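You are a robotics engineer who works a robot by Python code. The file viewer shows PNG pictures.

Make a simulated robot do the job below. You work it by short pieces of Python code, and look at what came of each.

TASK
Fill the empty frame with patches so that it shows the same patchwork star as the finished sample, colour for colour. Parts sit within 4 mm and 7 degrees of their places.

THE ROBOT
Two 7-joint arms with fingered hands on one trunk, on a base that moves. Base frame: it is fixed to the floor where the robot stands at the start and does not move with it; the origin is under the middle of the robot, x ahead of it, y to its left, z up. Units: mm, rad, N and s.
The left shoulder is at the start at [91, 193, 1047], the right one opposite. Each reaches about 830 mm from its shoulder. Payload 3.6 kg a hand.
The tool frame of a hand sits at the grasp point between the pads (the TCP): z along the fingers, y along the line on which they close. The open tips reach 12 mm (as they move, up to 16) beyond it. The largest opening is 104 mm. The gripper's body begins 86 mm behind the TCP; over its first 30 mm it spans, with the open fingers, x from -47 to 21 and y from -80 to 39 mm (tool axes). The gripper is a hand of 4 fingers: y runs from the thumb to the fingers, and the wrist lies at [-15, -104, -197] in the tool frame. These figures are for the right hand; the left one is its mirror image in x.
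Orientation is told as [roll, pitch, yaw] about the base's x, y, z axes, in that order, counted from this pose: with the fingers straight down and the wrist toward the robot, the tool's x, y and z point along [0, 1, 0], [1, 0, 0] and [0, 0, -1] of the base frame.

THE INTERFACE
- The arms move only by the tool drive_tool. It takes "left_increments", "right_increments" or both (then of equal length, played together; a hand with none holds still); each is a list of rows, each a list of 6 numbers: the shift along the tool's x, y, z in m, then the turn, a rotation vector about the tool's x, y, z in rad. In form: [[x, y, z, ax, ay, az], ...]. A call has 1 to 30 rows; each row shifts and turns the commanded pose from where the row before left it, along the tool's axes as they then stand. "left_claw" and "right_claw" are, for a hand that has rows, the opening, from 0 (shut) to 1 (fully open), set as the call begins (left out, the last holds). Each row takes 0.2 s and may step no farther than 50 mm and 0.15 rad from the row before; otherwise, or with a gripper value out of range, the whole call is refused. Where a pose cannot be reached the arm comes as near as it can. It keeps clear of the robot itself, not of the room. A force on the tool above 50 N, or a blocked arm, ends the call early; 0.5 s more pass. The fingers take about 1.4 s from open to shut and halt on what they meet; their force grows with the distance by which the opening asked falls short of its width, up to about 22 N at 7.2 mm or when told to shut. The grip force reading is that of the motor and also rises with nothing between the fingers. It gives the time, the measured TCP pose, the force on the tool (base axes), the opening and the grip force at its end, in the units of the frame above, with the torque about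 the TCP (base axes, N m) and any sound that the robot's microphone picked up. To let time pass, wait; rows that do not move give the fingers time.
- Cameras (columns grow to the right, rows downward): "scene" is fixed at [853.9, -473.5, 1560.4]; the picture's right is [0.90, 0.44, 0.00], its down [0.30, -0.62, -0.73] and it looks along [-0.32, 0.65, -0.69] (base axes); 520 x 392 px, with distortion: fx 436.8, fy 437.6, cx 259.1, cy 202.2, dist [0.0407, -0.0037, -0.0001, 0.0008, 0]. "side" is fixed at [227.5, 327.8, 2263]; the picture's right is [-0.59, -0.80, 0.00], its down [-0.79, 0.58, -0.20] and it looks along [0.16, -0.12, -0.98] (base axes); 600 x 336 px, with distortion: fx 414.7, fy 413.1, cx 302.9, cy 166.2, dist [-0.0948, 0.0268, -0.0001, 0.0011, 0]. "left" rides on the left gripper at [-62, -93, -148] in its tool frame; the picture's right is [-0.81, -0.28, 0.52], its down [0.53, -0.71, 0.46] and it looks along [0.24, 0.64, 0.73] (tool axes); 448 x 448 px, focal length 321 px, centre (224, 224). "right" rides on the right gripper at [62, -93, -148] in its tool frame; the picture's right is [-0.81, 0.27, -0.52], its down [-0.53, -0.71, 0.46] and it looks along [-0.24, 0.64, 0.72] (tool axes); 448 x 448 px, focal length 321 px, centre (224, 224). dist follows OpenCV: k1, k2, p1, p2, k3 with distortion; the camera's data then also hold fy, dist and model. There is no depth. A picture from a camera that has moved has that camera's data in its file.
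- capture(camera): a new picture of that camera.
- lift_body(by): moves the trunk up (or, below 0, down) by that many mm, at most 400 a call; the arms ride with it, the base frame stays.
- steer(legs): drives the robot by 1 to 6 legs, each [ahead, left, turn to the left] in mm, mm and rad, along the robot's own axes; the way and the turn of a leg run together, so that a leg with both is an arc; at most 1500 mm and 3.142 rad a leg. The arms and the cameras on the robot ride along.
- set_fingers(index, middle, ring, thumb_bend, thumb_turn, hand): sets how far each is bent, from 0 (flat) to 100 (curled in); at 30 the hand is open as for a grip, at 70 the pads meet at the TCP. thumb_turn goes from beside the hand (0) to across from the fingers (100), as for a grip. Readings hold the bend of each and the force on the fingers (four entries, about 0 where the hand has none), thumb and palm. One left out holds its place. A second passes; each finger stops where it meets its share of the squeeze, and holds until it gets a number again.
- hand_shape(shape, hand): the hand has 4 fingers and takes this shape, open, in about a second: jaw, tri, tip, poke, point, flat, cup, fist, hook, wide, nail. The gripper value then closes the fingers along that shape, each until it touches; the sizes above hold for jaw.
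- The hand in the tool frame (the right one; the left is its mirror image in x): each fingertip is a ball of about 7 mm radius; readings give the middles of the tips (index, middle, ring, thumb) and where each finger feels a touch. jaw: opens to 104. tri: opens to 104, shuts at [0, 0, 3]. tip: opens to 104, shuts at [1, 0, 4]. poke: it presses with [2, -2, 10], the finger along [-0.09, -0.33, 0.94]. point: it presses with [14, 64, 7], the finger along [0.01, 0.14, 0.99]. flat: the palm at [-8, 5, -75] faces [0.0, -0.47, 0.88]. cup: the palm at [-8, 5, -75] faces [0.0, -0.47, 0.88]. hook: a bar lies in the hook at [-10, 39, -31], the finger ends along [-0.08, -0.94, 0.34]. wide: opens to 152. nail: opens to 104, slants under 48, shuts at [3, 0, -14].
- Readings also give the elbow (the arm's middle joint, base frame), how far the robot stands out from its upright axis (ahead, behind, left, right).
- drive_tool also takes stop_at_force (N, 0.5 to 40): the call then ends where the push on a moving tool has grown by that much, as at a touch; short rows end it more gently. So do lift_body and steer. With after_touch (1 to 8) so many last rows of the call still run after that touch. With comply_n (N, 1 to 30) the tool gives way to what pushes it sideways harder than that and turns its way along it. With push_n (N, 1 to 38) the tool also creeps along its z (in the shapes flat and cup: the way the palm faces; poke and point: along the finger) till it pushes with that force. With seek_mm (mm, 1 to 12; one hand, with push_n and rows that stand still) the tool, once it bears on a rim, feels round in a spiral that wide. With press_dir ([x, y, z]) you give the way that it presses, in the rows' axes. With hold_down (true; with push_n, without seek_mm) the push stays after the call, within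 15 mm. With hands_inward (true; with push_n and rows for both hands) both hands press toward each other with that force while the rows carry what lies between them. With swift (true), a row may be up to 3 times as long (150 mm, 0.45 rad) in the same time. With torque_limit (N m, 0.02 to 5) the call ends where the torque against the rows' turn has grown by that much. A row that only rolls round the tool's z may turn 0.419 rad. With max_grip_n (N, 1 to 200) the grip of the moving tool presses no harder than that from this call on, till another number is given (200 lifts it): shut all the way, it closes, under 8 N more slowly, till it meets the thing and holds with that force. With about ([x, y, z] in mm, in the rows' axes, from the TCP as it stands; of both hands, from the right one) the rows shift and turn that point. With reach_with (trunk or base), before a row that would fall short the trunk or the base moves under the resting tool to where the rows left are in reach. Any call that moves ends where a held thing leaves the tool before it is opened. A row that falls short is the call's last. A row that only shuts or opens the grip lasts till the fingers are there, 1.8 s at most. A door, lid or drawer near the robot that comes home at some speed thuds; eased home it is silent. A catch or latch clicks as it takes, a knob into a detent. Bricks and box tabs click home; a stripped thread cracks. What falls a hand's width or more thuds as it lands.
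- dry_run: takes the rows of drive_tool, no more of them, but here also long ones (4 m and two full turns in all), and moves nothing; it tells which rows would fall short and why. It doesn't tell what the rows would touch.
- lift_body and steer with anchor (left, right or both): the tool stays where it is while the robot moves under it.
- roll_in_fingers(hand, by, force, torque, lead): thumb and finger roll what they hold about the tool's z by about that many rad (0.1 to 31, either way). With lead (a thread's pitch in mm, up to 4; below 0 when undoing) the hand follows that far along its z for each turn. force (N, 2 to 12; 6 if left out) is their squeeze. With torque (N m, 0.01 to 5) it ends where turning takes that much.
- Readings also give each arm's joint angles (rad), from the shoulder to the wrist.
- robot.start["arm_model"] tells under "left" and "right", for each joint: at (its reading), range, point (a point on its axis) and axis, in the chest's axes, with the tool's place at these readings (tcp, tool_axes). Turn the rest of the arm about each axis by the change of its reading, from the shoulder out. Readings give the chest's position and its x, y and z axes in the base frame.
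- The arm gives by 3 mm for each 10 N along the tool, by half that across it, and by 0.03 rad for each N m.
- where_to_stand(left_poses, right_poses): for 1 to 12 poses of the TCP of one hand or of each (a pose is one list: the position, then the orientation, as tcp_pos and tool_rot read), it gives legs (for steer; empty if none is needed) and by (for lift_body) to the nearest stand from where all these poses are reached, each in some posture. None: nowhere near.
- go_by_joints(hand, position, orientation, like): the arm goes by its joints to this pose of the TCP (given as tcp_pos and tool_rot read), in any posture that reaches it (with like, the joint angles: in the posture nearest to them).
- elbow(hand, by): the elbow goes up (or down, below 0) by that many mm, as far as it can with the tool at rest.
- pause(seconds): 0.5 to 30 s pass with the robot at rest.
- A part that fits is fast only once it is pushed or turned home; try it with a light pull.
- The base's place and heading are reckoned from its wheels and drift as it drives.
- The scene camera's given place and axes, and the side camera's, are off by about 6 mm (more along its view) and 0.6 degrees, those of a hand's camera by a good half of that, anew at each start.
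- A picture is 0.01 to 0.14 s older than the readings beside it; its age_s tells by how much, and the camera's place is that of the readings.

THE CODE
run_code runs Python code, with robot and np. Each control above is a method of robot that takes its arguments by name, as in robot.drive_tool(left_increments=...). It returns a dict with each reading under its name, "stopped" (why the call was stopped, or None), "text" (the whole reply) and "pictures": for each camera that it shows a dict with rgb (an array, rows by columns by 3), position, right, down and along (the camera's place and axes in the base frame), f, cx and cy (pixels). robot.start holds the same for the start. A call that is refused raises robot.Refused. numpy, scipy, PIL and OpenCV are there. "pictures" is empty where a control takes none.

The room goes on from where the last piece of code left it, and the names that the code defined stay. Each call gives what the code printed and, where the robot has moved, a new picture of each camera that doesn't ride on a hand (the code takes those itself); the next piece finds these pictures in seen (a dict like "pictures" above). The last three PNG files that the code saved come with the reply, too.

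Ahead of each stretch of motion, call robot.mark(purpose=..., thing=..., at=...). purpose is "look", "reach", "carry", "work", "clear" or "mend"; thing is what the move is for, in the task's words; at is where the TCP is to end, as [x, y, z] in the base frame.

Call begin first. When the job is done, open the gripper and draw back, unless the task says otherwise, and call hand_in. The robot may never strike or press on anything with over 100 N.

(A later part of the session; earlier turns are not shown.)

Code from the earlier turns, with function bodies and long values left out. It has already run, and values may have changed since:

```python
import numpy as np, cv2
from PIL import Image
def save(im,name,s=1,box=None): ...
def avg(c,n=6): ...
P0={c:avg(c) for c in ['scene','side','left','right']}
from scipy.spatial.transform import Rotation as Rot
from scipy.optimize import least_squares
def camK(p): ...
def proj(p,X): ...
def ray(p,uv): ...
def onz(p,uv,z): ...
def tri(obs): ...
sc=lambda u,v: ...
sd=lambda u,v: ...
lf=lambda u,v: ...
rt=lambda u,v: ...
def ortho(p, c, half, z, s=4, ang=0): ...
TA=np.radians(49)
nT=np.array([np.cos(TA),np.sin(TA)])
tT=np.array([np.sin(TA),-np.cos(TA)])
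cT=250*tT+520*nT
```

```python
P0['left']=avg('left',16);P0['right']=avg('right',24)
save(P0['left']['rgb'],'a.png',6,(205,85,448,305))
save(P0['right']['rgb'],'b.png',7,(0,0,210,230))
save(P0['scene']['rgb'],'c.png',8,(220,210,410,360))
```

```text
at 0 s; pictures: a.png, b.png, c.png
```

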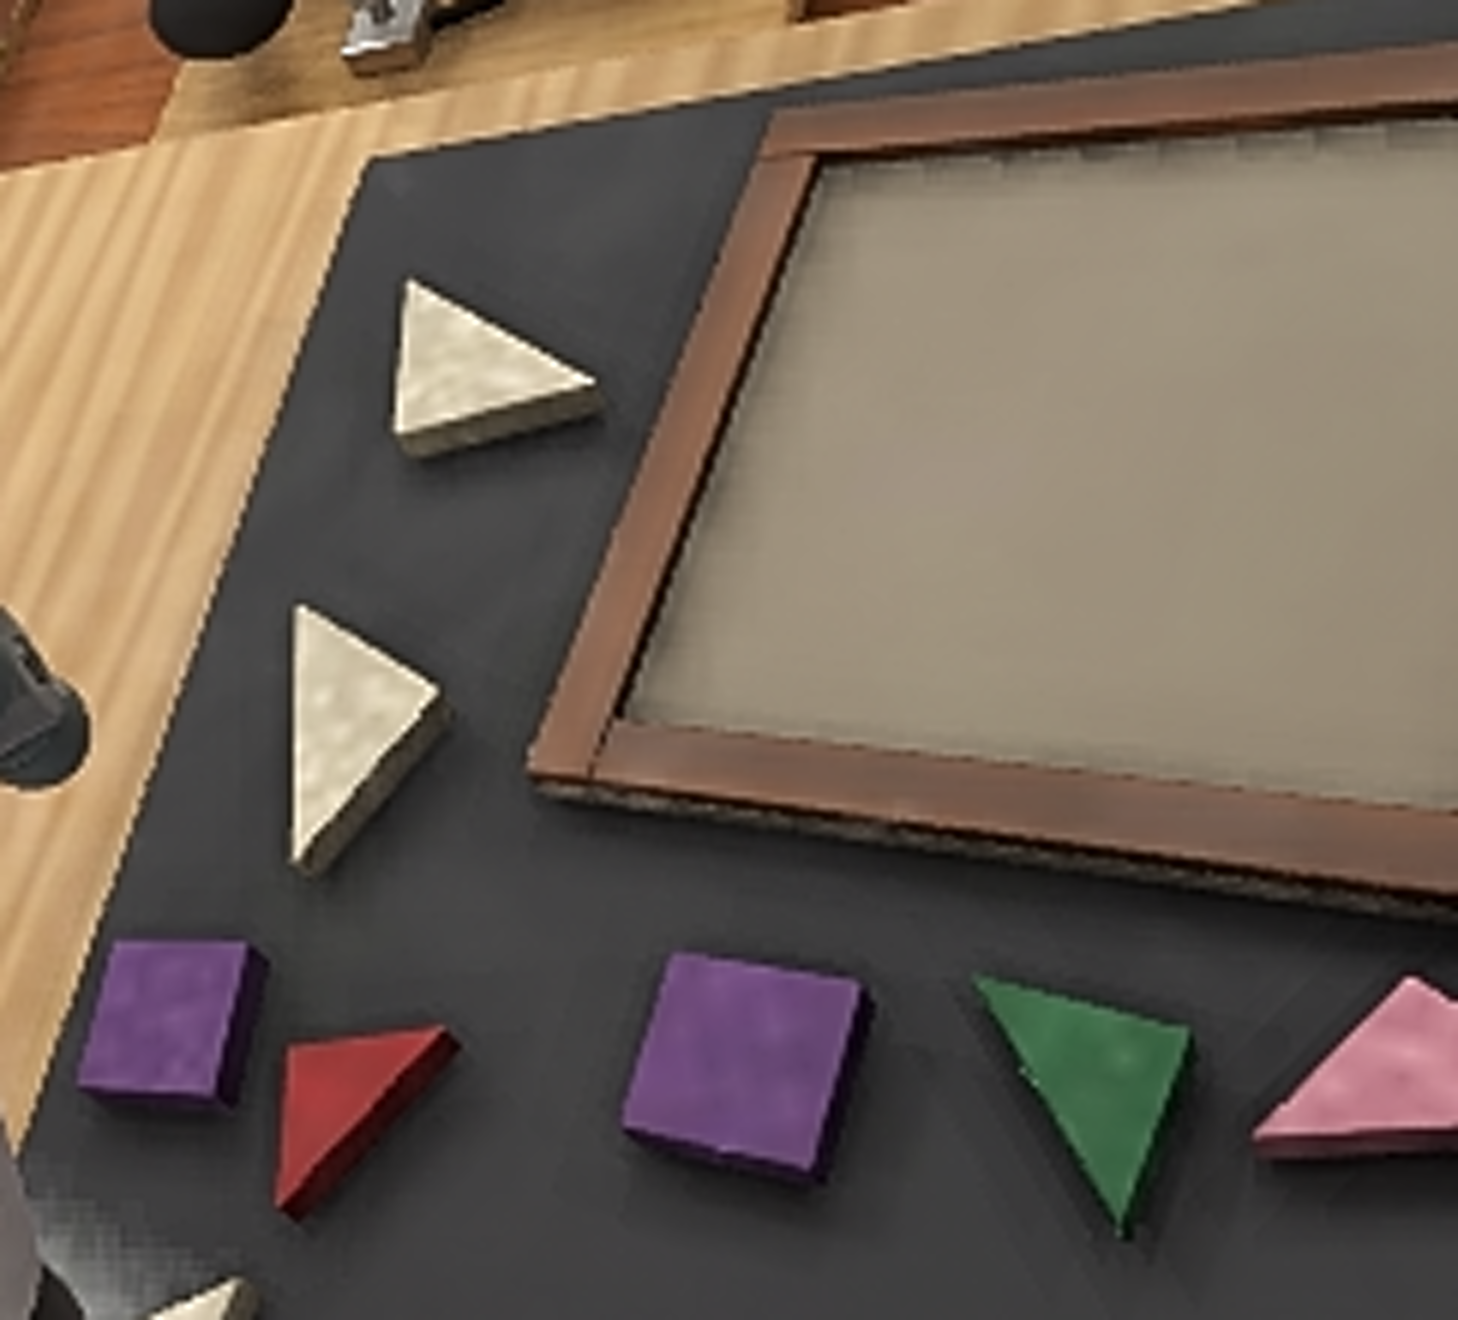

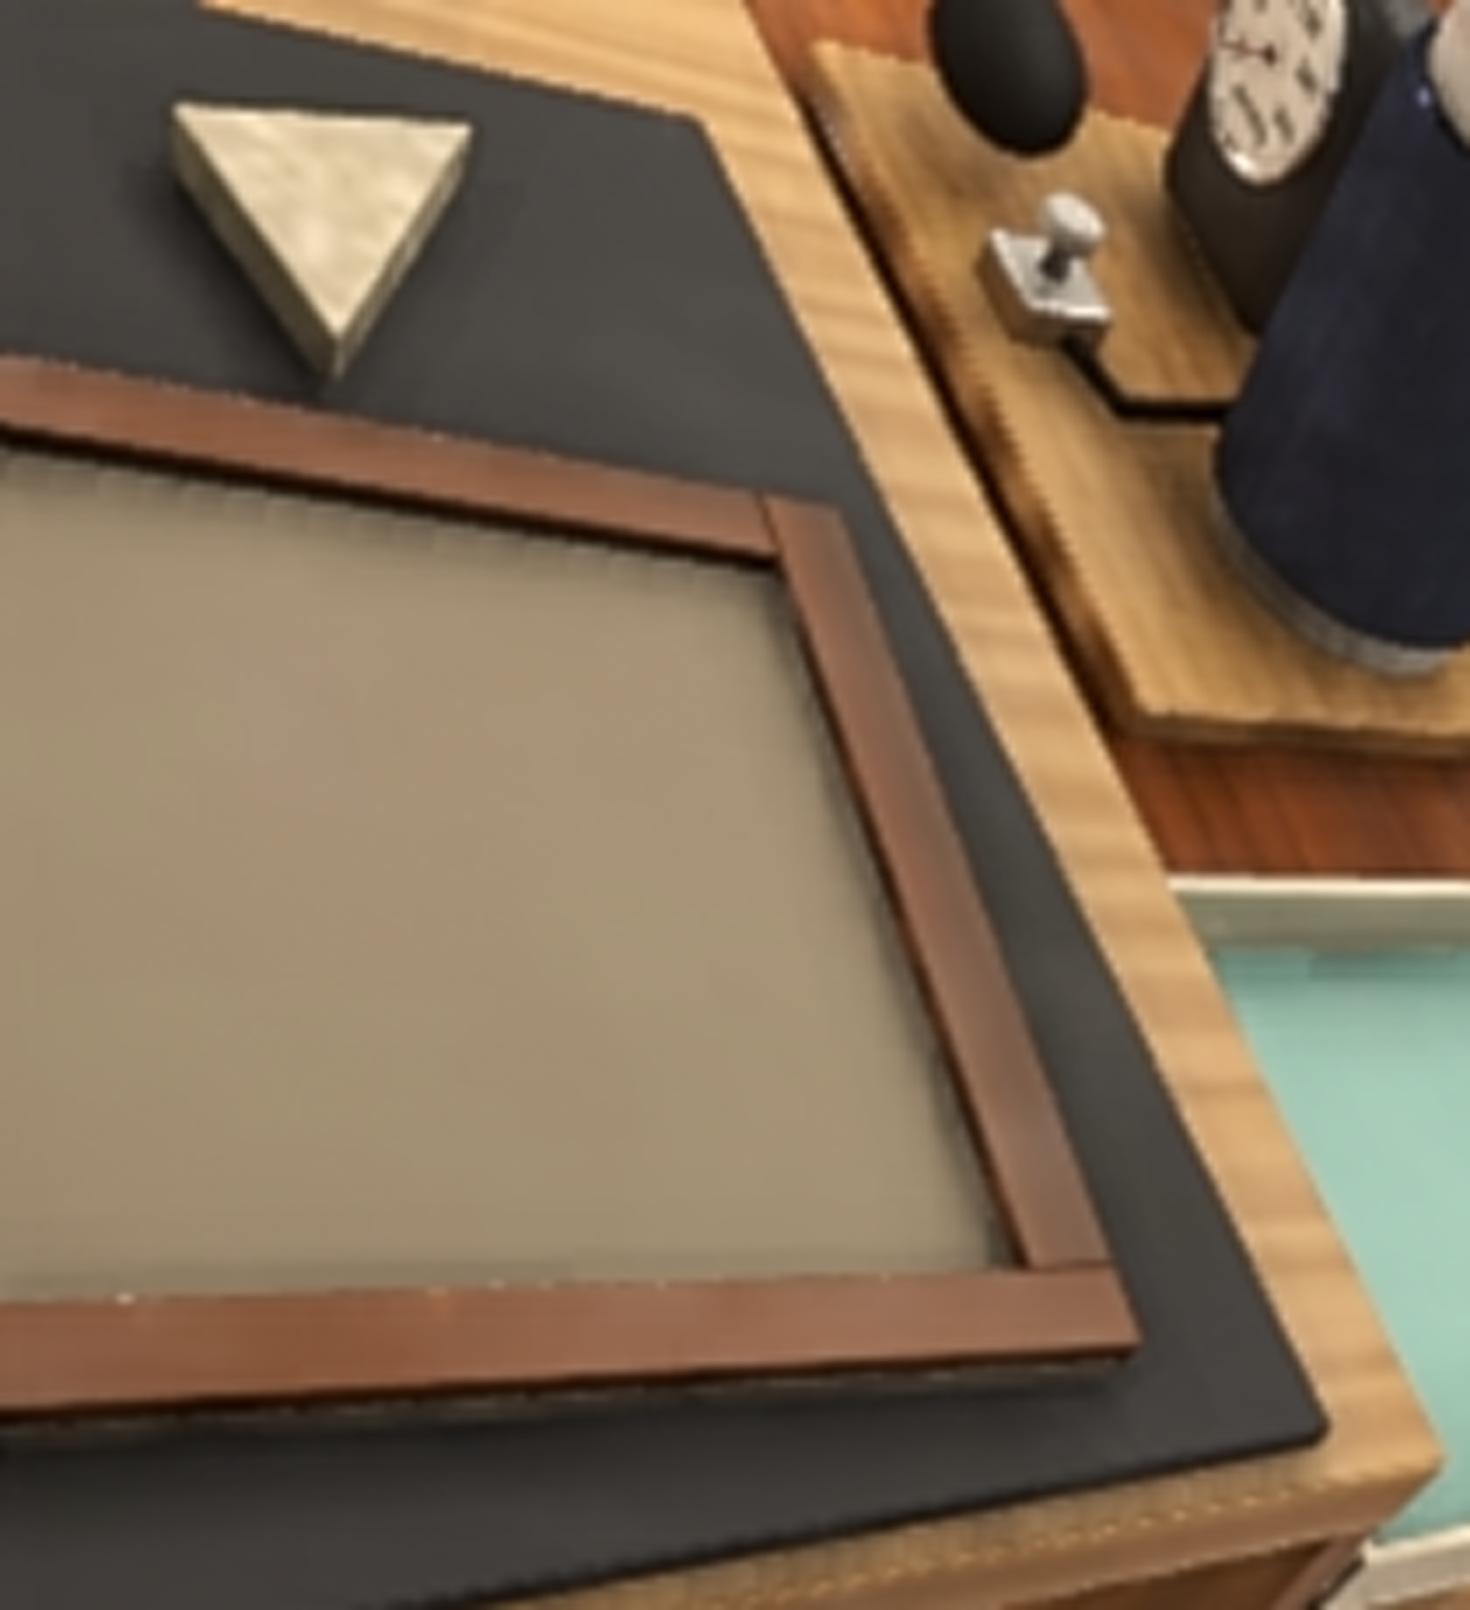

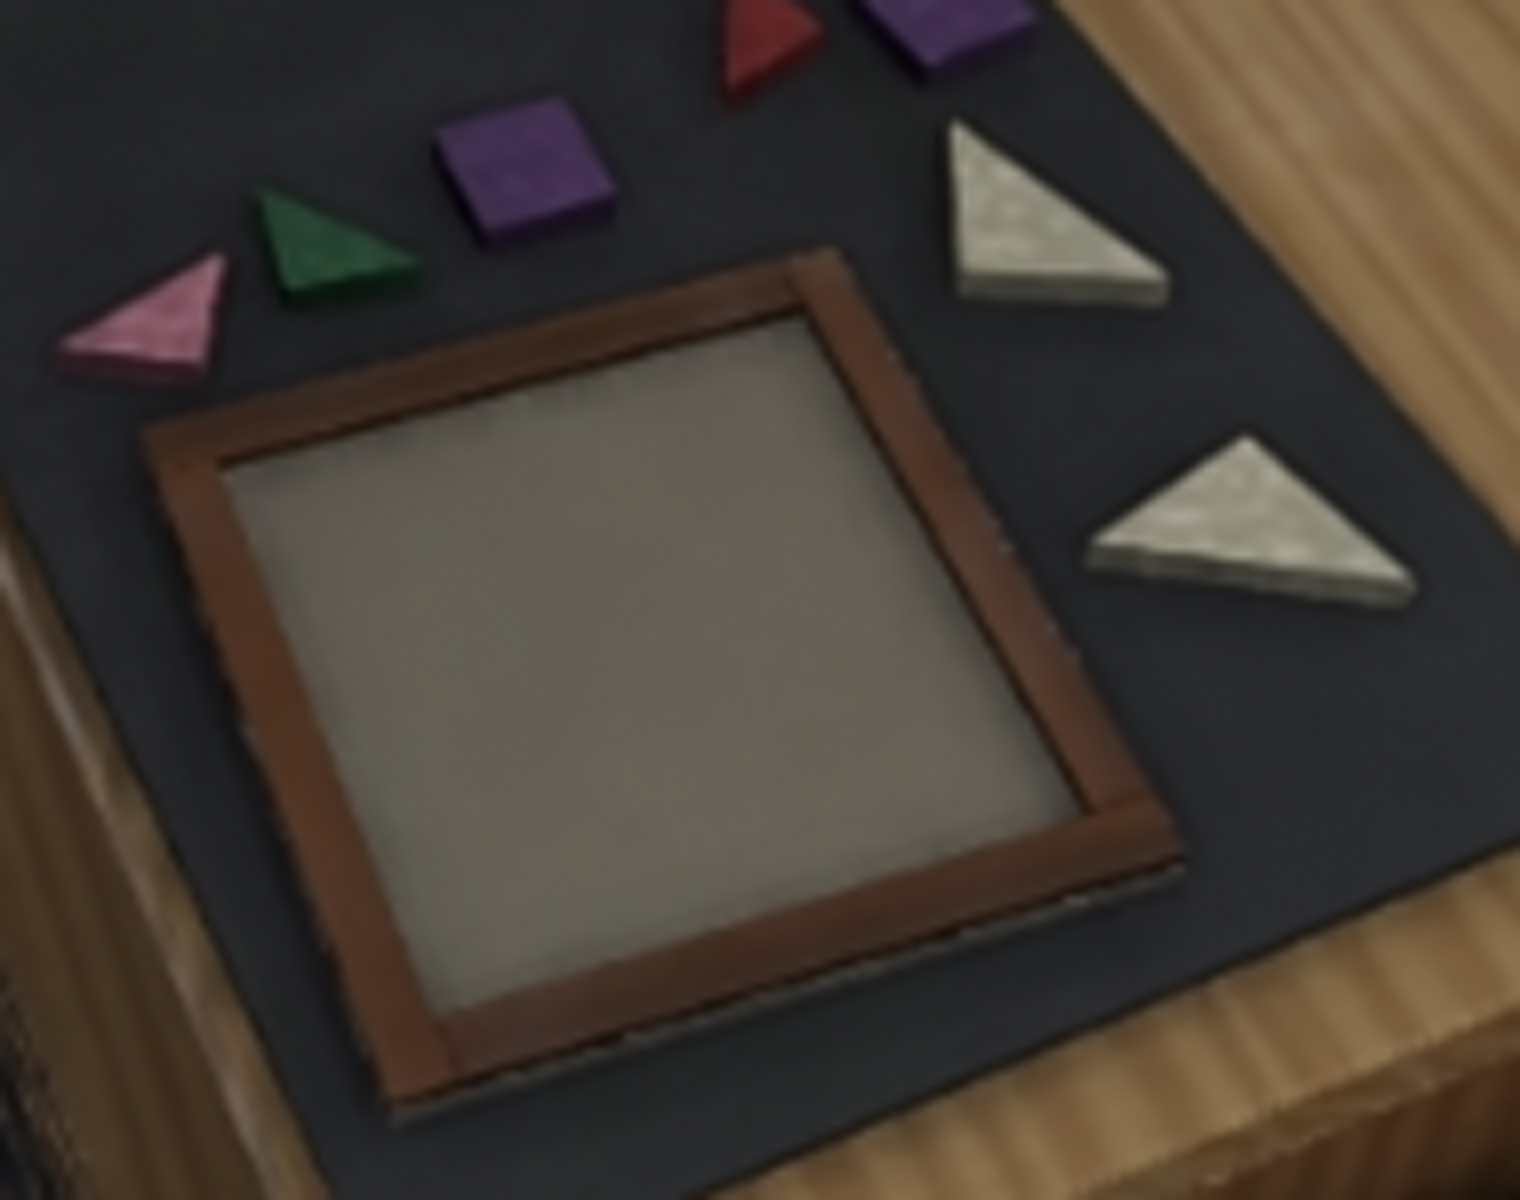

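```python
def px(box,s): return lambda u,v:[box[0]+(u+.5)/s-.5,box[1]+(v+.5)/s-.5]
L6=px((205,85),6);R7=px((0,0),7);S8=px((220,210),8);S3=px((0,0),3);D5=px((150,30),5)
def corr(p,v):
    K,d,R,c=camK(p); q=dict(p)
    R2=Rot.from_rotvec(v[3:]).as_matrix()@R
    q['position']=c+R.T@v[:3]; q['right'],q['down'],q['along']=R2
    return q
# points: name -> (level, {cam:uv})
pts={
'fFR':('rim',dict(left=L6(773,116),right=R7(838,512),scene=S8(1185,848),side=D5(634,161))),
'fNR':('rim',dict(right=R7(1141,1343),scene=S8(390,1103),side=D5(889,198))),
'fFL':('rim',dict(left=L6(527,771),scene=S8(834,246),side=D5(586,405))),
'fNL':('rim',dict(scene=S8(140,430),side=D5(851,441))),
'iFR':('rim',dict(left=L6(815,152),right=R7(780,555),scene=S8(1090,812))),
'iNR':('rim',dict(right=R7(1030,1268),scene=S8(438,1020))),
'iFL':('rim',dict(left=L6(612,718),scene=S8(803,305))),
'c1a':('top',dict(left=L6(408,278),right=R7(474,126),scene=S8(1416,582),side=D5(501,201))),
'c1b':('top',dict(left=L6(395,433),right=R7(173,104),scene=S8(1247,434),side=D5(509,272))),
'c1c':('top',dict(left=L6(599,381),right=R7(337,338),scene=S8(1088,544),side=D5(585,258))),
'c2a':('top',dict(left=L6(297,603),scene=S8(1170,277),side=D5(486,336))),
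'c2b':('top',dict(left=L6(440,689),scene=S8(960,274),side=D5(552,373))),
'c2c':('top',dict(left=L6(294,866),scene=S8(953,117),side=D5(508,437))),
'p1a':('top',dict(left=L6(676,953),scene=S8(616,186))),
'p1b':('top',dict(left=L6(862,981),scene=S8(488,221))),
'p1c':('top',dict(left=L6(812,1170),scene=S8(434,131))),
'p1d':('top',dict(left=L6(623,1126),scene=S8(559,96))),
'g1a':('top',dict(left=L6(975,976),scene=S8(422,259))),
'g1b':('top',dict(left=L6(1190,1029),scene=S8(288,287))),
'g1c':('top',dict(left=L6(1119,1228),scene=S8(258,187))),
'mFR':('mat',dict(left=L6(370,158),right=R7(700,122),scene=S3(1296,914),side=D5(463,131))),
'mNR':('mat',dict(right=R7(1328,1425),scene=S3(812,1126),side=D5(913,160))),
'mNL':('mat',dict(scene=S3(460,373),side=D5(841,1296))),
'mFL':('mat',dict(scene=S3(778,301),side=D5(340,1254))),
'ba':('top',dict(scene=S3(837,404),side=D5(410,934))),
'ra':('top',dict(scene=S3(550,538),side=D5(855,867))),
}
pts.pop('ba')
cams=['scene','side','left','right']; names=list(pts); lev=['mat','top','rim']
x0=np.r_[np.zeros(24),[847,857,857],np.concatenate([tri([(P0[c],uv) for c,uv in pts[n][1].items()])[0][:2] for n in names])]
sig=np.r_[[4,4,8,.007,.007,.007]*2,[2,2,2,.004,.004,.004]*2]
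def res(x):
    r=[x[:24]/sig]; C={c:corr(P0[c],x[6*i:6*i+6]) for i,c in enumerate(cams)}
    for i,n in enumerate(names):
        X=np.r_[x[27+2*i:29+2*i],x[24+lev.index(pts[n][0])]]
        for c,uv in pts[n][1].items(): r.append((proj(C[c],X)-uv)/0.4)
    return np.concatenate(r)
s=least_squares(res,x0,loss='soft_l1',x_scale=np.r_[sig,np.ones(len(x0)-24)]); x=s.x
np.set_printoptions(precision=3)
print(x[:24].reshape(4,6)); print(x[24:27], np.sqrt(np.diag(np.linalg.inv(s.jac.T@s.jac)))[24:27], np.std(s.fun[24:]))
np.set_printoptions(precision=1)
Q={n:x[27+2*i:29+2*i] for i,n in enumerate(names)}
for a,b in [('fFR','fNR'),('fFR','fFL'),('fNL','fNR'),('iFR','iNR'),('iFR','iFL'),('c1a','c1b'),('c1b','c1c'),('c1a','c1c'),('c2a','c2b'),('c2b','c2c'),('c2a','c2c'),('p1a','p1b'),('p1b','p1c'),('p1c','p1d'),('p1d','p1a'),('g1a','g1b'),('g1b','g1c'),('g1a','g1c'),('mFR','mNR'),('mNR','mNL')]:
    d=Q[a]-Q[b];print(a,b,Q[a],round(np.linalg.norm(d),1),round(np.degrees(np.arctan2(d[1],d[0])),1))
CC={c:x[6*i:6*i+6].copy() for i,c in enumerate(cams)}
```

```text
[[-0.265  3.995 -4.128  0.004  0.001 -0.012]
 [ 0.223 -0.575  1.074  0.001 -0.001  0.001]
 [ 0.352  0.359 -0.597  0.    -0.004 -0.003]
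 [-0.544 -1.079 -0.212 -0.003  0.001  0.003]]
[843.094 856.329 856.156] [3.426 3.244 3.248] 0.5930271399017548
fFR fNR [838.   -3.2] 191.4 44.5
fFR fFL [838.   -3.2] 191.8 -45.8
fNL fNR [567.1  -0. ] 192.2 134.4
iFR iNR [816.8  -3. ] 160.4 44.4
iFR iFL [816.8  -3. ] 161.0 -45.7
c1a c1b [868.4  92.8] 55.2 -28.4
c1b c1c [819.9 119. ] 55.2 61.8
c1a c1c [868.4  92.8] 78.0 16.7
c2a c2b [788.4 162.2] 54.7 22.5
c2b c2c [738.  141.2] 55.3 -68.2
c2a c2c [788.4 162.2] 77.3 -23.2
p1a p1b [644.9 127.7] 37.5 46.3
p1b p1c [618.9 100.6] 38.8 -43.5
p1c p1d [590.8 127.3] 37.7 -134.7
p1d p1a [617.4 154.2] 38.1 136.2
g1a g1b [608.3  83.1] 36.8 40.0
g1b g1c [580.   59.4] 38.0 -50.4
g1a g1c [608.3  83.1] 52.8 -6.1
mFR mNR [939.   81.5] 335.9 49.6
mNR mNL [ 721.4 -174.4] 819.0 -40.6
at 0 s; pictures: none, as the robot has not moved
```

```python
from scipy.ndimage import map_coordinates, gaussian_filter1d
DIM=dict(t=37.2,T=54.6,s=38.3,S=55.0); TH=10.0
def poly(k,a=None):
    a=DIM[k] if a is None else a
    if k in 'tT': return np.array([[a*2**.5/3,0],[-a*2**.5/6,a/2**.5],[-a*2**.5/6,-a/2**.5]])
    return np.array([[1,1],[-1,1],[-1,-1],[1,-1]])*a/2
def R2(t): return np.array([[np.cos(t),-np.sin(t)],[np.sin(t),np.cos(t)]])
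def verts(k,q,z,a=None):
    V=poly(k,a)@R2(q[2]).T+np.asarray(q[:2]); return np.c_[V,np.full(len(V),z)]
def edgepts(p,A,B,rng=2.5,trim=.12,step=2.5,sign=0,minc=6,mask=None):
    # returns list of (t, uv, n, strength); n is the outward normal for a CCW polygon seen from above
    a,b=proj(p,np.array([A,B])); L=np.linalg.norm(b-a)
    if L<3: return []
    n=max(3,int(L*(1-2*trim)/step)); ts=np.linspace(trim,1-trim,n)
    X=A+(B-A)*ts[:,None]; U=proj(p,X); d=(b-a)/L; nn=np.array([-d[1],d[0]])
    offs=np.arange(-rng-1,rng+1.01,.25); im=p.get('f32')
    if im is None: im=p['f32']=p['rgb'].astype(np.float32)
    H,W=im.shape[:2]; out=[]
    G=U[:,None,None,:]+offs[None,None,:,None]*nn+np.array([-1,0,1.])[None,:,None,None]*d
    S=cv2.remap(im,G[...,0].reshape(n*3,-1).astype(np.float32),G[...,1].reshape(n*3,-1).astype(np.float32),cv2.INTER_CUBIC).reshape(n,3,-1,3).mean(1)
    g=gaussian_filter1d(S,1.6,axis=1,order=1)*4
    m=np.linalg.norm(g,axis=2)
    if sign: m=m*(sign*g.sum(2)>0)
    for i in range(n):
        if not(rng+2<U[i,0]<W-rng-3 and rng+2<U[i,1]<H-rng-3): continue
        if mask is not None and mask[int(round(U[i,1])),int(round(U[i,0]))]: continue
        mi=m[i]; pk=[j for j in range(4,len(offs)-4) if mi[j]>=mi[j-1] and mi[j]>mi[j+1] and mi[j]>minc]
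        if not pk: continue
        j=max(pk,key=lambda j:mi[j]*np.exp(-.5*(offs[j]/(rng*.8))**2))
        den=mi[j-1]-2*mi[j]+mi[j+1]; o=offs[j]+(.25*.5*(mi[j-1]-mi[j+1])/den if den<0 else 0)
        out.append((ts[i],U[i]+o*nn,nn,mi[j]))
    return out
def fitpiece(views,k,q,z,rngs=(4,2.5,1.5),masks=None,freea=False,freez=False,sign=-1,minc=6):
    x=np.r_[q,DIM[k],z].astype(float); idx=[0,1,2]+([3] if freea else [])+([4] if freez else [])
    for rng in rngs:
        V=verts(k,x[:3],x[4],x[3]); obs=[]
        for vi,p in enumerate(views):
            for e in range(len(V)):
                E=edgepts(p,V[e],V[(e+1)%len(V)],rng,sign=sign,minc=minc,mask=None if masks is None else masks[vi])
                if E: obs.append((p,e,np.array([o[0] for o in E]),np.array([o[1] for o in E]),E[0][2]))
        def f(y):
            xx=x.copy(); xx[idx]=y; V=verts(k,xx[:3],xx[4],xx[3])
            return np.concatenate([(proj(p,V[e]+(V[(e+1)%len(V)]-V[e])*t[:,None])-u)@n for p,e,t,u,n in obs]+[(y-x[idx])*np.array([.02,.02,.5,.02,.02])[idx]])
        s=least_squares(f,x[idx],loss='cauchy',f_scale=max(.3,rng/5)); x[idx]=s.x
    r=s.fun[:-len(idx)]
    return x,(len(r),round(float(np.median(np.abs(r))),2))
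def draw(im,uv,col=(255,255,0),closed=True):
    cv2.polylines(im,[np.round(np.asarray(uv)*16).astype(np.int32)],closed,col,1,cv2.LINE_AA,4)
C0={c:corr(P0[c],CC[c]) for c in cams}
_,_,toxy=ortho(P0['side'],cT,(450,200),857,2,TA)
def from_px(k,c,cam):
    XY=toxy(np.array(c,float)); uv=proj(P0[cam],np.c_[XY,np.full(len(XY),857.)]); XY=onz(C0[cam],uv,856)[:,:2]
    m=XY.mean(0); d=(XY[0]-m) if k in 'tT' else (XY[0]+XY[1])/2-m
    return np.r_[m,np.arctan2(d[1],d[0])]
init={
'green1':('t',[(282,112),(218,155),(322,180)],'side'),
'blueS1':('s',[(513,143),(437,170),(468,244),(540,214)],'side'),
'blueS2':('s',[(98,226),(98,305),(178,305),(178,226)],'side'),
'pink1':('t',[(626,241),(594,162),(697,213)],'side'),
'red1':('t',[(729,118),(734,195),(805,115)],'side'),
'blue1':('t',[(808,215),(735,240),(826,287)],'side'),
'cream1':('T',[(931,227),(950,116),(1045,246)],'side'),
'purple1':('s',[(1108,122),(1114,200),(1192,195),(1187,118)],'side'),
'red2':('t',[(1147,229),(1073,252),(1166,300)],'side'),
'cream2':('T',[(1335,256),(1230,204),(1381,155)],'side'),
'cream3':('T',[(1482,178),(1510,289),(1592,153)],'side'),
'cream4':('T',[(322,372),(330,257),(208,360)],'side'),
'yellowT':('t',[(188,356),(112,334),(162,434)],'side'),
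'blue2':('t',[(194,555),(132,598),(234,620)],'side'),
'green2':('t',[(553,614),(538,540),(629,586)],'side'),
'red3':('t',[(680,660),(603,648),(658,742)],'side'),
'green3':('t',[(1203,588),(1214,514),(1130,574)],'side'),
'pink2':('t',[(1232,648),(1164,604),(1188,712)],'side'),
'purple2':('s',[(1108,384),(1108,462),(1186,464),(1188,385)],'scene'),
'yellow':('S',[(466,303),(441,408),(548,432),(572,325)],'scene'),
'green4':('t',[(330,584),(345,510),(262,574)],'scene'),
'red4':('t',[(371,551),(425,505),(422,610)],'scene'),
'redS':('s',[(411,635),(386,706),(460,730),(485,658)],'scene'),
'purpleT':('t',[(248,672),(322,645),(272,738)],'scene'),
}
PC={}
for n,(k,c,cam) in init.items():
    q=from_px(k,c,cam); x,info=fitpiece([C0[cam]],k,q,856,rngs=(2,1.5,1))
    PC[n]=dict(k=k,q=x[:3]); print(n,k,x[:2],round(np.degrees(x[2]),1),info,(x[:2]-q[:2]))
for c,nm in [('scene','a.png'),('side','b.png')]:
    im,topx,_=ortho(C0[c],cT,(450,200),856,2,TA)
    for n,d in PC.items():
        draw(im,topx(verts(d['k'],d['q'],856))); cv2.putText(im,n,tuple((topx(d['q'][:2])+[-25,-45]).astype(int).tolist()),0,.55,(255,255,255),1)
    Image.fromarray(im).save(nm)
```

```text
green1 t [375.  528.3] 34.5 (10, 0.08) [1.2 1.5]
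blueS1 s [440.1 440.4] 70.1 (12, 0.05) [-0.8  0.8]
blueS2 s [284.  528.2] 139.5 (12, 0.1) [-0.3  0.9]
pink1 t [493.8 386.1] -157.2 (10, 0.19) [0.6 0.1]
red1 t [560.  370.9] 97.3 (10, 0.09) [ 2.1 -0.4]
blue1 t [535.1 321.5] 17.2 (9, 0.2) [-1.2  0.8]
cream1 T [623.4 279.6] 174.1 (14, 0.21) [0.3 0.4]
purple1 s [702.  236.6] 144.6 (12, 0.22) [0.6 0.5]
red2 t [659.1 205.5] 19.7 (9, 0.05) [-0.9  0.7]
cream2 T [749.4 165.2] -113.0 (14, 0.19) [0.8 0.6]
cream3 T [828.6  94.1] 107.1 (14, 0.18) [ 0.3 -0.2]
cream4 T [318.7 455.5] -90.8 (16, 0.12) [-0.8  1.1]
yellowT t [254.6 481.1] -13.8 (10, 0.23) [-0.   0.2]
blue2 t [195.3 389.3] 35.0 (10, 0.07) [-0.8  0.9]
green2 t [346.5 265.9] -157.8 (10, 0.08) [ 0.7 -0.1]
red3 t [337.6 201.9] -12.3 (10, 0.21) [-2.1 -0.8]
green3 t [583.2  76.6] -96.7 (10, 0.04) [0.6 2. ]
pink2 t [556.6  34.7] -27.0 (10, 0.21) [0.7 0.4]
purple2 s [618.1 127.5] 135.4 (18, 0.1) [-0.   0.2]
yellow S [397.3 358.1] 124.9 (18, 0.14) [-0.2 -1.5]
green4 t [263.  355.2] -93.0 (11, 0.08) [1.3 0.9]
red4 t [297.8 323.2] 133.4 (11, 0.11) [ 0.9 -0.4]
redS s [265.1 266.3] 119.7 (14, 0.14) [-0.3 -0.8]
purpleT t [207.5 316.1] 113.1 (11, 0.15) [ 1.  -1.2]
at 0 s; pictures: a.png, b.png
```

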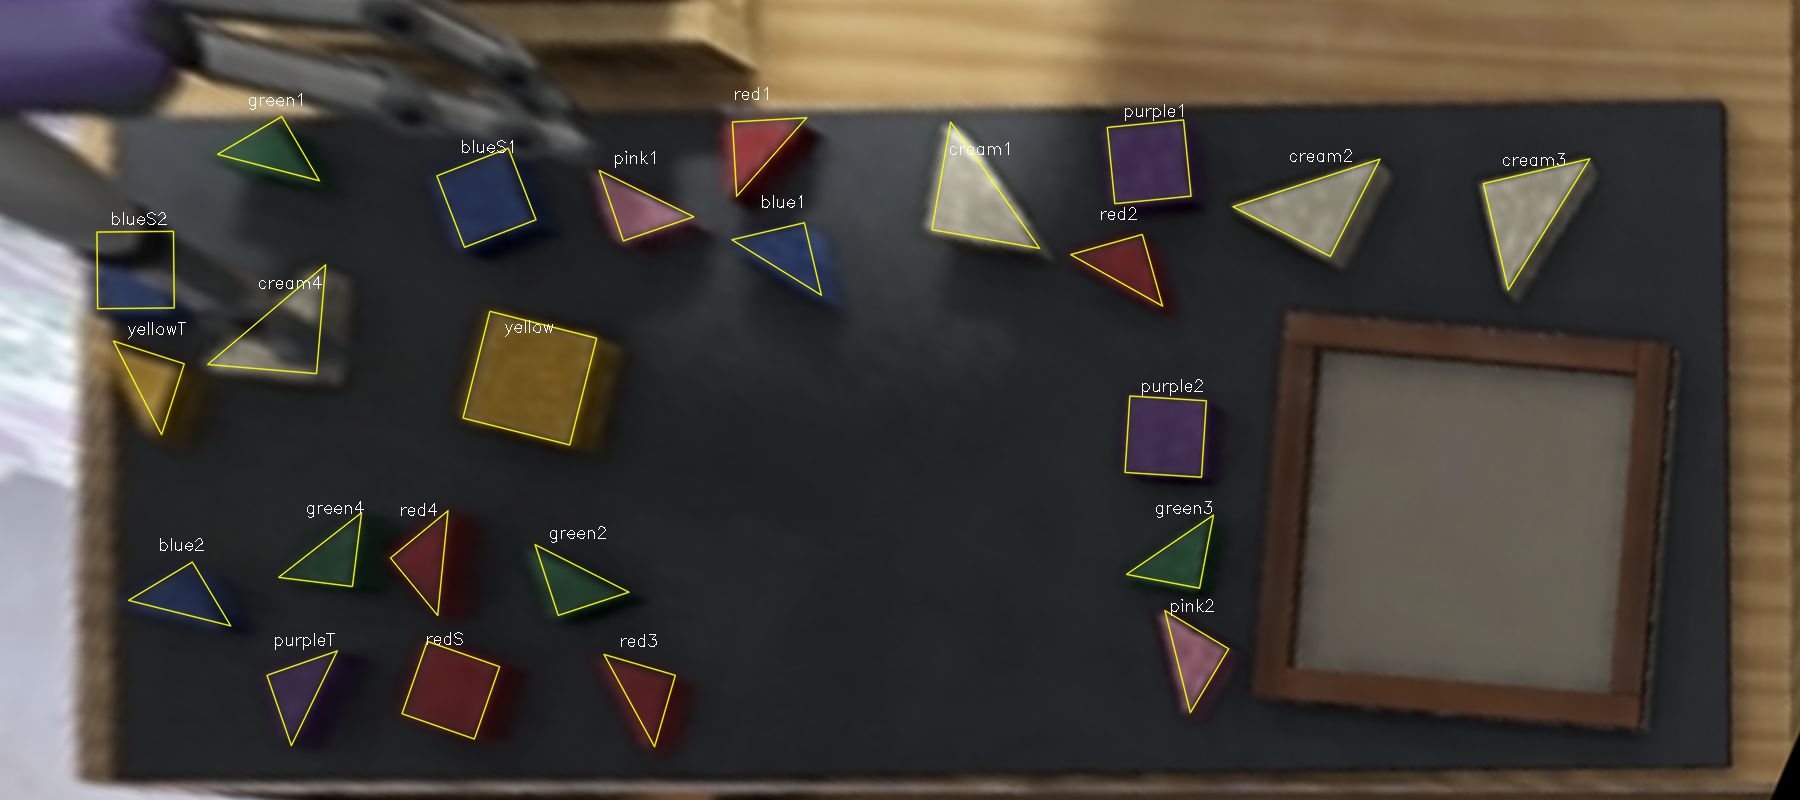

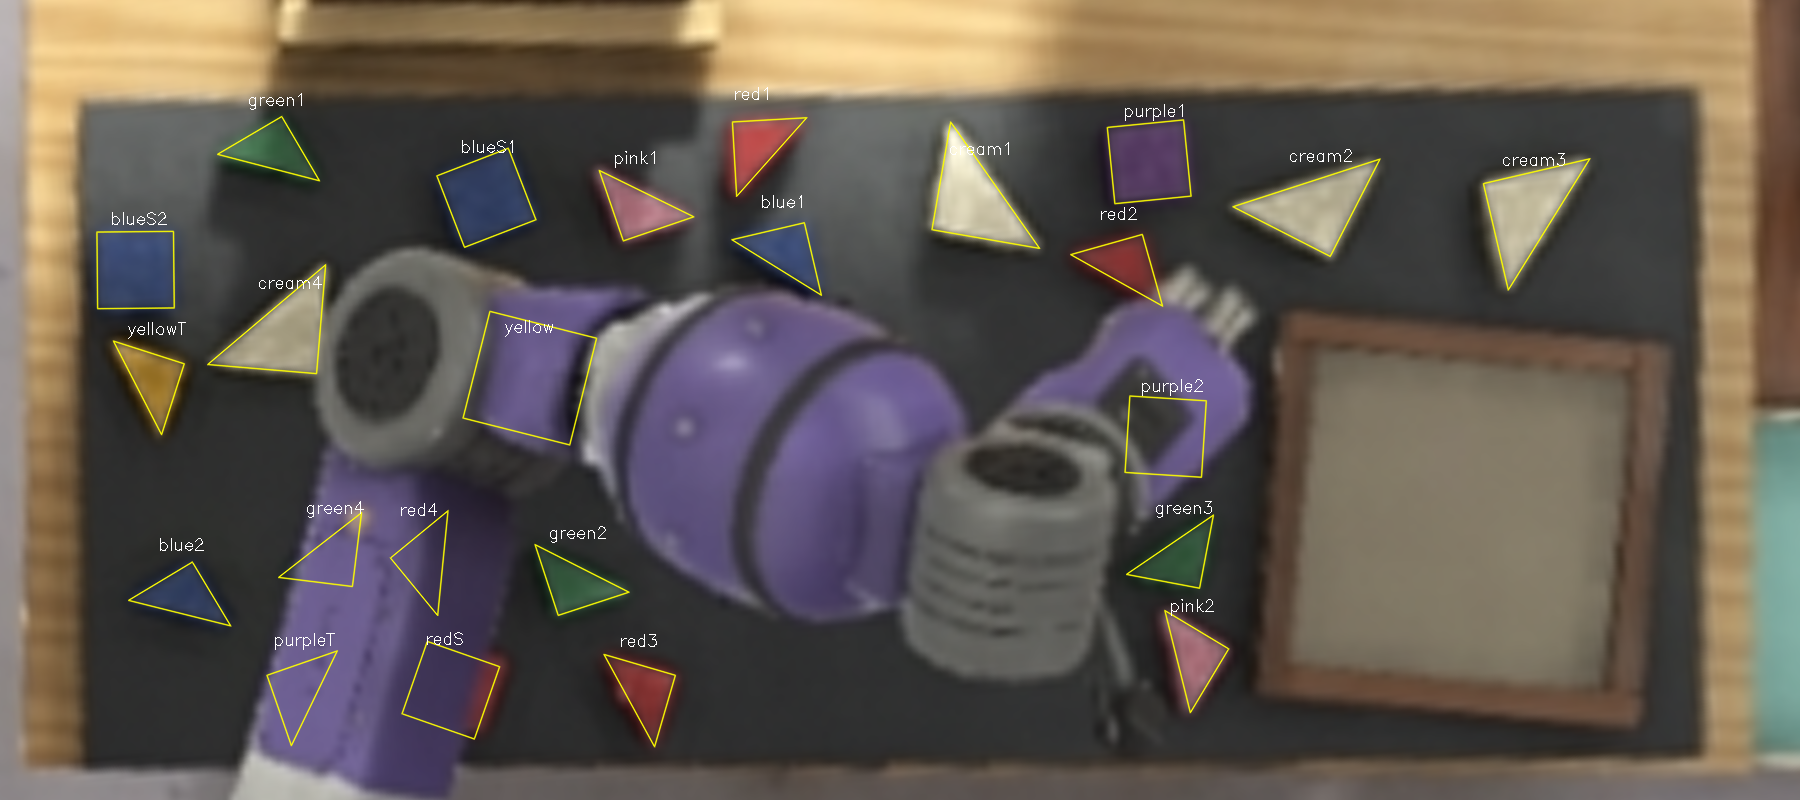

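```python
Sb=px((280,40),8); Dc=px((155,165),12)
TL=tri([(C0['scene'],Sb(318,143)),(C0['side'],Dc(172,868))]);TR=tri([(C0['scene'],Sb(568,348)),(C0['side'],Dc(252,228))]);BR=tri([(C0['scene'],Sb(310,783)),(C0['side'],Dc(676,322))])
print(TL,TR,BR)
TL,TR,BR=TL[0],TR[0],BR[0]
for X in (TL,TR,BR): print(X[:2]@tT,X[:2]@nT,X[2])
a=np.linspace(-.15,1.15,520);A,B=np.meshgrid(a,a)
X=TL+A[...,None]*(TR-TL)+B[...,None]*(BR-TR)
ims=[]
for c in ['scene','side']:
    uv=proj(C0[c],X).astype(np.float32); ims.append(np.clip(cv2.remap(C0[c]['rgb'],uv[...,0],uv[...,1],cv2.INTER_CUBIC)*1.5,0,255).astype(np.uint8))
Image.fromarray(np.hstack(ims)).save('a.png')
AM=robot.start['arm_model']
R0=np.array([[0,1,0],[1,0,0],[0,0,-1.]]).T
def rotm(rpy): return Rot.from_euler('xyz',rpy).as_matrix()@R0
def fk(h,q,cp,ca):
    m=AM[h]; R=np.eye(3); t=np.zeros(3); axs=[];ps=[]
    for i in range(7):
        a=np.array(m['axis'][i]); a=a/np.linalg.norm(a); p=np.array(m['point'][i]); axs.append(R@a); ps.append(R@p+t)
        Ri=Rot.from_rotvec(a*(q[i]-m['at'][i])).as_matrix(); t=R@(p-Ri@p)+t; R=R@Ri
    C=np.array(ca).T
    return C@(R@np.array(m['tcp'])+t)+cp, C@R@np.array(m['tool_axes']).T, np.array(axs)@C.T, np.array(ps)@C.T+cp
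def ik(h,pos,R,q0,cp,ca,marg=.05,it=80):
    rg=np.array(AM[h]['range']); lo=rg[:,0]+marg; hi=rg[:,1]-marg; q=np.clip(np.array(q0,float),lo,hi)
    for k in range(it):
        p,Rr,ax,ps=fk(h,q,cp,ca); e=np.r_[(pos-p)/300,Rot.from_matrix(R@Rr.T).as_rotvec()]
        if np.linalg.norm(e)<2e-3: return q,True
        J=np.vstack([np.cross(ax,p-ps).T/300,ax.T]); w=np.ones(7)
        for _ in range(3):
            Jw=J*w; dq=Jw.T@np.linalg.solve(Jw@Jw.T+2e-3*np.eye(6),e)
            bad=((q<=lo)&(dq<0))|((q>=hi)&(dq>0))
            if not bad.any(): break
            w[bad]=0
        q=np.clip(q+dq*min(1,.3/np.abs(dq).max()),lo,hi)
    return q,False
cp=np.array(robot.start['chest position']);ca=np.array(robot.start['chest axes'])
def yawrange(h,xy,z=860,cp=cp,ca=ca):
    y0=np.degrees(np.arctan2(xy[1]-(190 if h=='left' else -190),xy[0]-90))-(30 if h=='left' else -30); y0=round(y0/10)*10
    q,ok=ik(h,np.r_[xy,z],rotm([0,0,np.radians(y0)]),AM[h]['at'],cp,ca,it=200)
    if not ok: return None
    out=[]
    for sg in(-1,1):
        qq=q;y=y0
        while abs(y-y0)<300:
            q2,ok=ik(h,np.r_[xy,z],rotm([0,0,np.radians(y+sg*10)]),qq,cp,ca)
            if not ok:break
            qq=q2;y+=sg*10
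        out.append(y)
    return out
FC=(Q['fFR']+Q['fNL'])/2; print('frame',FC)
for n,xy in [('frame',FC),('fFR',Q['iFR']),('fNR',Q['iNR']),('fFL',Q['iFL'])]+[(n,d['q'][:2]) for n,d in PC.items()]:
    print(n,xy,'L',yawrange('left',xy),'R',yawrange('right',xy))
```

```text
(array([ 500.3,  625.4, 1011.2]), [0.4, 0.4]) (array([ 623.1,  518.3, 1015.1]), [1.3, 1.3]) (array([573. , 456.5, 875.7]), [1.0, 1.0])
-32.688826845499534 800.2269895598827 1011.1500608136271
130.20069641743567 799.9457268977843 1015.0821673237997
132.96232946921623 720.4526107732989 875.731294183238
frame [702.5  -1.6]
frame [702.5  -1.6] L [-70, 50] R None
fFR [816.8  -3. ] L None R None
fNR [ 702.2 -115.3] L None R None
fFL [704.3 112.3] L [-70, 70] R None
green1 [375.  528.3] L [-130, 200] R None
blueS1 [440.1 440.4] L [-170, 140] R None
blueS2 [284.  528.2] L [-160, 210] R None
pink1 [493.8 386.1] L [-180, 140] R None
red1 [560.  370.9] L [-120, 160] R None
blue1 [535.1 321.5] L [-180, 140] R None
cream1 [623.4 279.6] L [-100, 130] R None
purple1 [702.  236.6] L [-60, 90] R None
red2 [659.1 205.5] L [-90, 110] R None
cream2 [749.4 165.2] L [-40, 60] R None
cream3 [828.6  94.1] L None R None
cream4 [318.7 455.5] L [-180, 30] R None
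yellowT [254.6 481.1] L [-180, 30] R None
blue2 [195.3 389.3] L None R None
green2 [346.5 265.9] L None R [30, 90]
red3 [337.6 201.9] L None R [0, 90]
green3 [583.2  76.6] L [-150, 130] R None
pink2 [556.6  34.7] L [-180, 130] R None
purple2 [618.1 127.5] L [-120, 120] R None
yellow [397.3 358.1] L [-210, 10] R None
green4 [263.  355.2] L None R None
red4 [297.8 323.2] L None R None
redS [265.1 266.3] L None R [50, 100]
purpleT [207.5 316.1] L None R None
at 0 s; pictures: a.png
```

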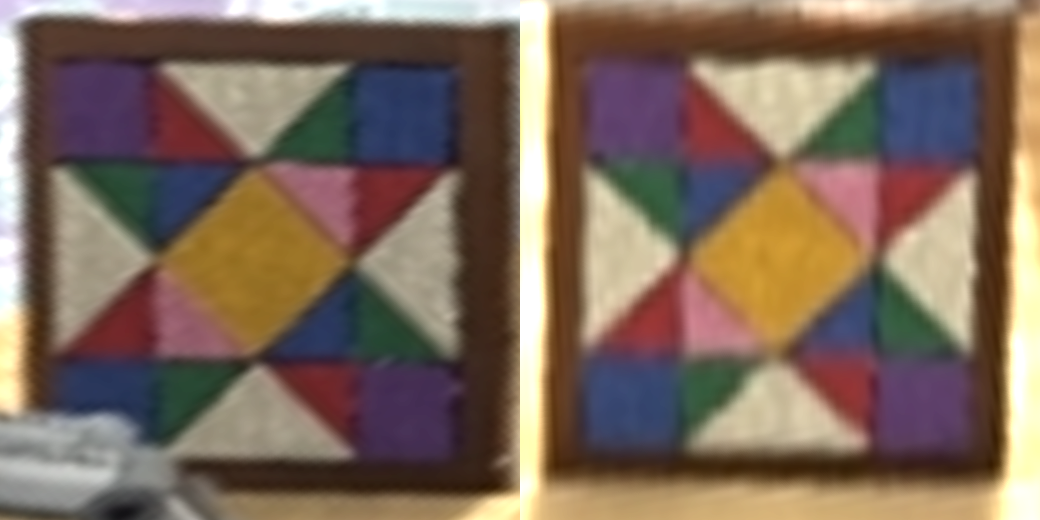

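```python
np.set_printoptions(precision=3)
Z={}
for h in ['left','right']:
    p,R,ax,ps=fk(h,np.zeros(7),np.zeros(3),np.eye(3)); Z[h]=(p,R,ax,ps); print(h,p,'\n',R,'\n',ax,'\n',ps)
np.set_printoptions(precision=1)
for nm,uv in [('L toe',(452,1025)),('L heel',(330,1005)),('R toe',(352,1160)),('R heel',(217,1125))]:
    print(nm,onz(C0['scene'],S3(*uv),10))
print('cuff top',tri([(C0['left'],[ (578)/2,(8)/2]),(C0['right'],[455/2,35/2])]))
print('tray corner',tri([(C0['scene'],S3(1102,1117)),(C0['right'],[385/2,452/2])]))
for n,d in PC.items(): print(n,round(d['q'][:2]@tT),round(d['q'][:2]@nT),round(np.degrees(d['q'][2]-TA)))
```

```text
left [ -15.126  177.621 -820.517] 
 [[ 0.     0.799 -0.602]
 [ 1.     0.     0.   ]
 [ 0.    -0.602 -0.799]] 
 [[ 0. -1.  0.]
 [ 1.  0.  0.]
 [ 0.  0.  1.]
 [-0. -1.  0.]
 [-0. -0.  1.]
 [-0. -1. -0.]
 [-0. -0.  1.]] 
 [[  20.     124.6      0.   ]
 [  20.     192.6      0.   ]
 [  20.014  192.638  -93.574]
 [  49.164  192.61  -312.044]
 [  20.047  192.574 -404.233]
 [  20.138  192.647 -600.11 ]
 [  20.146  192.658 -655.172]]
right [ -15.543 -177.602 -820.316] 
 [[ 0.     0.799 -0.602]
 [ 1.    -0.    -0.   ]
 [-0.    -0.602 -0.799]] 
 [[ 0. -1.  0.]
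 [-1.  0.  0.]
 [-0.  0. -1.]
 [ 0. -1. -0.]
 [-0.  0. -1.]
 [ 0. -1.  0.]
 [-0. -0. -1.]] 
 [[  20.    -124.6      0.   ]
 [  20.    -192.6      0.   ]
 [  19.954 -192.599  -93.56 ]
 [  49.082 -192.628 -311.967]
 [  19.882 -192.634 -404.199]
 [  19.843 -192.627 -599.923]
 [  19.807 -192.596 -654.955]]
L toe [[ 93.9 100.2  10. ]]
L heel [[-66.3  56.   10. ]]
R toe [[ 90.4 -91.2  10. ]]
R heel [[ -84.5 -126.4   10. ]]
cuff top (array([1103.6,  -67.2,  897.2]), [5.2, 5.2])
tray corner (array([ 810.2, -149.5,  796.1]), [86.5, 86.5])
green1 -64 645 -15
blueS1 43 621 21
blueS2 -132 585 91
pink1 119 615 -206
red1 179 647 48
blue1 193 594 -32
cream1 287 620 125
purple1 375 639 96
red2 363 587 -29
cream2 457 616 -162
cream3 564 615 58
cream4 -58 553 -140
yellowT -123 530 -63
blue2 -108 422 -14
green2 87 428 -207
red3 122 374 -61
green3 390 440 -146
pink2 397 391 -76
purple2 383 502 86
yellow 65 531 76
green4 -35 441 -142
red4 13 439 84
redS 25 375 71
purpleT -51 375 64
at 0 s; pictures: none, as the robot has not moved
```

```python
import warnings; warnings.filterwarnings('ignore')
PH=np.radians(np.arange(-180,180,6))
def aik(h,pos,R,cp,ca,marg=.08):
    # returns joint sets (n,7), elbows in base (n,3), margins (n)
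    sg=1 if h=='left' else -1; C=np.array(ca).T
    p=C.T@(np.asarray(pos)-cp); Rt=C.T@R
    Rw=Rt@Z[h][1].T; W=p-Rw@np.array([-35.2,-15*sg,-220.4]); S=np.array([20,192.6*sg,0]); d=W-S; D=np.linalg.norm(d)
    e=np.array([29.1,0,-312.]); f=np.array([-29.1,0,-288.]); le,lf_=np.linalg.norm(e),np.linalg.norm(f)
    c=(D*D-le**2-lf_**2)/(2*le*lf_)
    if abs(c)>=1: return np.zeros((0,7)),np.zeros((0,3)),np.zeros(0)
    q4=np.arccos(c)+np.arctan2(29.1,312)+np.arctan2(29.1,288)
    R4=Rot.from_rotvec([0,-q4,0]); w0=e+R4.apply(f); u=d/D; u0=w0/np.linalg.norm(w0)
    ax=np.cross(u0,u); Ra=Rot.from_rotvec(ax/np.linalg.norm(ax)*np.arccos(np.clip(u0@u,-1,1)))
    Rs=Rot.from_rotvec(PH[:,None]*u)*Ra
    a=Rs.as_euler('YXZ'); b=((Rs*R4).inv()*Rot.from_matrix(Rw)).as_euler('ZYZ')
    wrap=lambda x:(x+np.pi)%(2*np.pi)-np.pi
    out=[];el=[]
    E=(Rs.apply(e)+S)@C.T+cp
    for aa in (a,np.c_[a[:,0]+np.pi,np.pi-a[:,1],a[:,2]+np.pi]):
        for bb in (b,np.c_[b[:,0]+np.pi,-b[:,1],b[:,2]+np.pi]):
            out.append(wrap(np.c_[-aa[:,0],sg*aa[:,1],sg*aa[:,2],np.full(len(PH),q4),sg*bb[:,0],-bb[:,1],sg*bb[:,2]])); el.append(E)
    q=np.vstack(out); E=np.vstack(el); rg=np.array(AM[h]['range'])
    m=np.minimum(q-rg[:,0],rg[:,1]-q).min(1); ok=(m>marg)&(E[:,2]>960)
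    return q[ok],E[ok],m[ok]
q,E,m=aik('left',robot.start['left_tcp_pos'],rotm([0,0,0]),cp,ca,-.05)
np.set_printoptions(precision=2)
i=np.argmin(np.abs(q-AM['left']['at']).sum(1)); print(q[i],E[i])
def chest(t,n,hd,lift):
    bow=np.radians(35.5*(1-lift/300)); xy=t*tT+n*nT
    Rz=Rot.from_euler('z',hd).as_matrix(); C=Rz@Rot.from_euler('y',bow).as_matrix()
    return np.r_[xy,0]+Rz@np.array([75*(1-lift/300),0,1058+lift]),C.T
YW=np.arange(-180,180,15)
def yawset(h,xy,cp,ca,z=865,br=None):
    s=''
    for y in YW:
        q,E,m=aik(h,np.r_[xy,z],rotm([0,0,TA+np.radians(y)]),cp,ca)
        neg=(q[:,5]<0).any(); pos=(q[:,5]>0).any()
        s+='#' if neg and pos else '-' if neg else '+' if pos else '.'
    return s
fu=np.array([np.cos(np.radians(-45.6)),np.sin(np.radians(-45.6))]); fv=np.array([-fu[1],fu[0]])
tests=[('F%+d%+d'%(a,b),FC+55*a*fu+55*b*fv) for a in(-1,1) for b in(-1,1)]+[(n,PC[n]['q'][:2]) for n in ['green1','blueS2','blue2','green4','red3','green2','yellow','red1','pink2','cream3','purple1']]
for st in [(400,60,49,0),(400,60,49,120),(350,80,25,120),(330,100,15,180)]:
    c1,c2=chest(st[0],st[1],np.radians(st[2]),st[3]); print(st,' yaw rel. table -180..165')
    for n,xy in tests: print('%8s'%n,yawset('left',xy,c1,c2),'  ',yawset('right',xy,c1,c2))
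```

```text
[ 2.13  0.67 -0.71  1.87  1.12 -2.04  0.86] [ 348.35  371.47 1054.11]
(400, 60, 49, 0)  yaw rel. table -180..165
   F-1-1 ######-#########++######    #######++.........######
   F-1+1 #######-###########+.###    #####+##########-#######
   F+1-1 #############...........    ######............######
   F+1+1 ..############..........    ####++#####..###########
  green1 ........##############..    ........................
  blueS2 ........###############.    ........................
   blue2 ########################    ........................
  green4 ########################    ........................
    red3 ########.............###    ...............#######..
  green2 ###########........+++##    ................##-#....
  yellow #####################++#    ........................
    red1 ...###################+.    .............######.....
   pink2 ######-.......#+++######    #######+++#.......-#####
  cream3 ....###########.........    #+++####################
 purple1 ..##################....    ......################..
(400, 60, 49, 120)  yaw rel. table -180..165
   F-1-1 ################+++#####    #######++##.....########
   F-1+1 ###################....#    ####+++#################
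   F+1-1 ##############..........    ######++........########
   F+1+1 ...###########..........    ####++##################
  green1 .........############...    ........................
  blueS2 .........#############..    ........................
   blue2 ########################    ........................
  green4 ########################    ........................
    red3 ##########.........+####    ...............#######..
  green2 #############...###+++##    ................##-.....
  yellow #####################+##    ........................
    red1 .....#################..    ..............###.......
   pink2 #########....##+++######    #######+++###...########
  cream3 .....#########..........    .#+####################.
 purple1 ....###############.....    .......#############....
(350, 80, 25, 120)  yaw rel. table -180..165
   F-1-1 ########...###+++#######    #####+++################
   F-1+1 #################++#####    ##+++###################
   F+1-1 ###############+++######    ####+++####.############
   F+1+1 ##################+...##    ##++####################
  green1 #....###################    ........................
  blueS2 ##....##################    ........................
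   blue2 ########################    ........................
  green4 ##############....######    ........................
    red3 #######...............##    ........................
  green2 ##########..........####    ........................
  yellow ##############.#########    ........................
    red1 ########################    ........................
   pink2 #####.........+#########    ######++################
  cream3 ..################......    .....##############.....
 purple1 ###################+++##    ..........########......
(330, 100, 15, 180)  yaw rel. table -180..165
   F-1-1 ########--####++########    ####+++#################
   F-1+1 ################+++#####    .....#################..
   F+1-1 ###############+++######    ###+++##################
   F+1+1 ##################+++###    ..+###################..
  green1 ##..####################    ........................
  blueS2 ########################    ........................
   blue2 ################-#######    ........................
  green4 ###############..#######    ........................
    red3 ########..............##    ........................
  green2 ###########.........####    ........................
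  yellow #############--#########    ........................
    red1 ########################    ........................
   pink2 ######.......###########    ###....#################
  cream3 ..################......    .......##########.......
 purple1 ##################+++###    ............####........
at 0 s; pictures: none, as the robot has not moved
```

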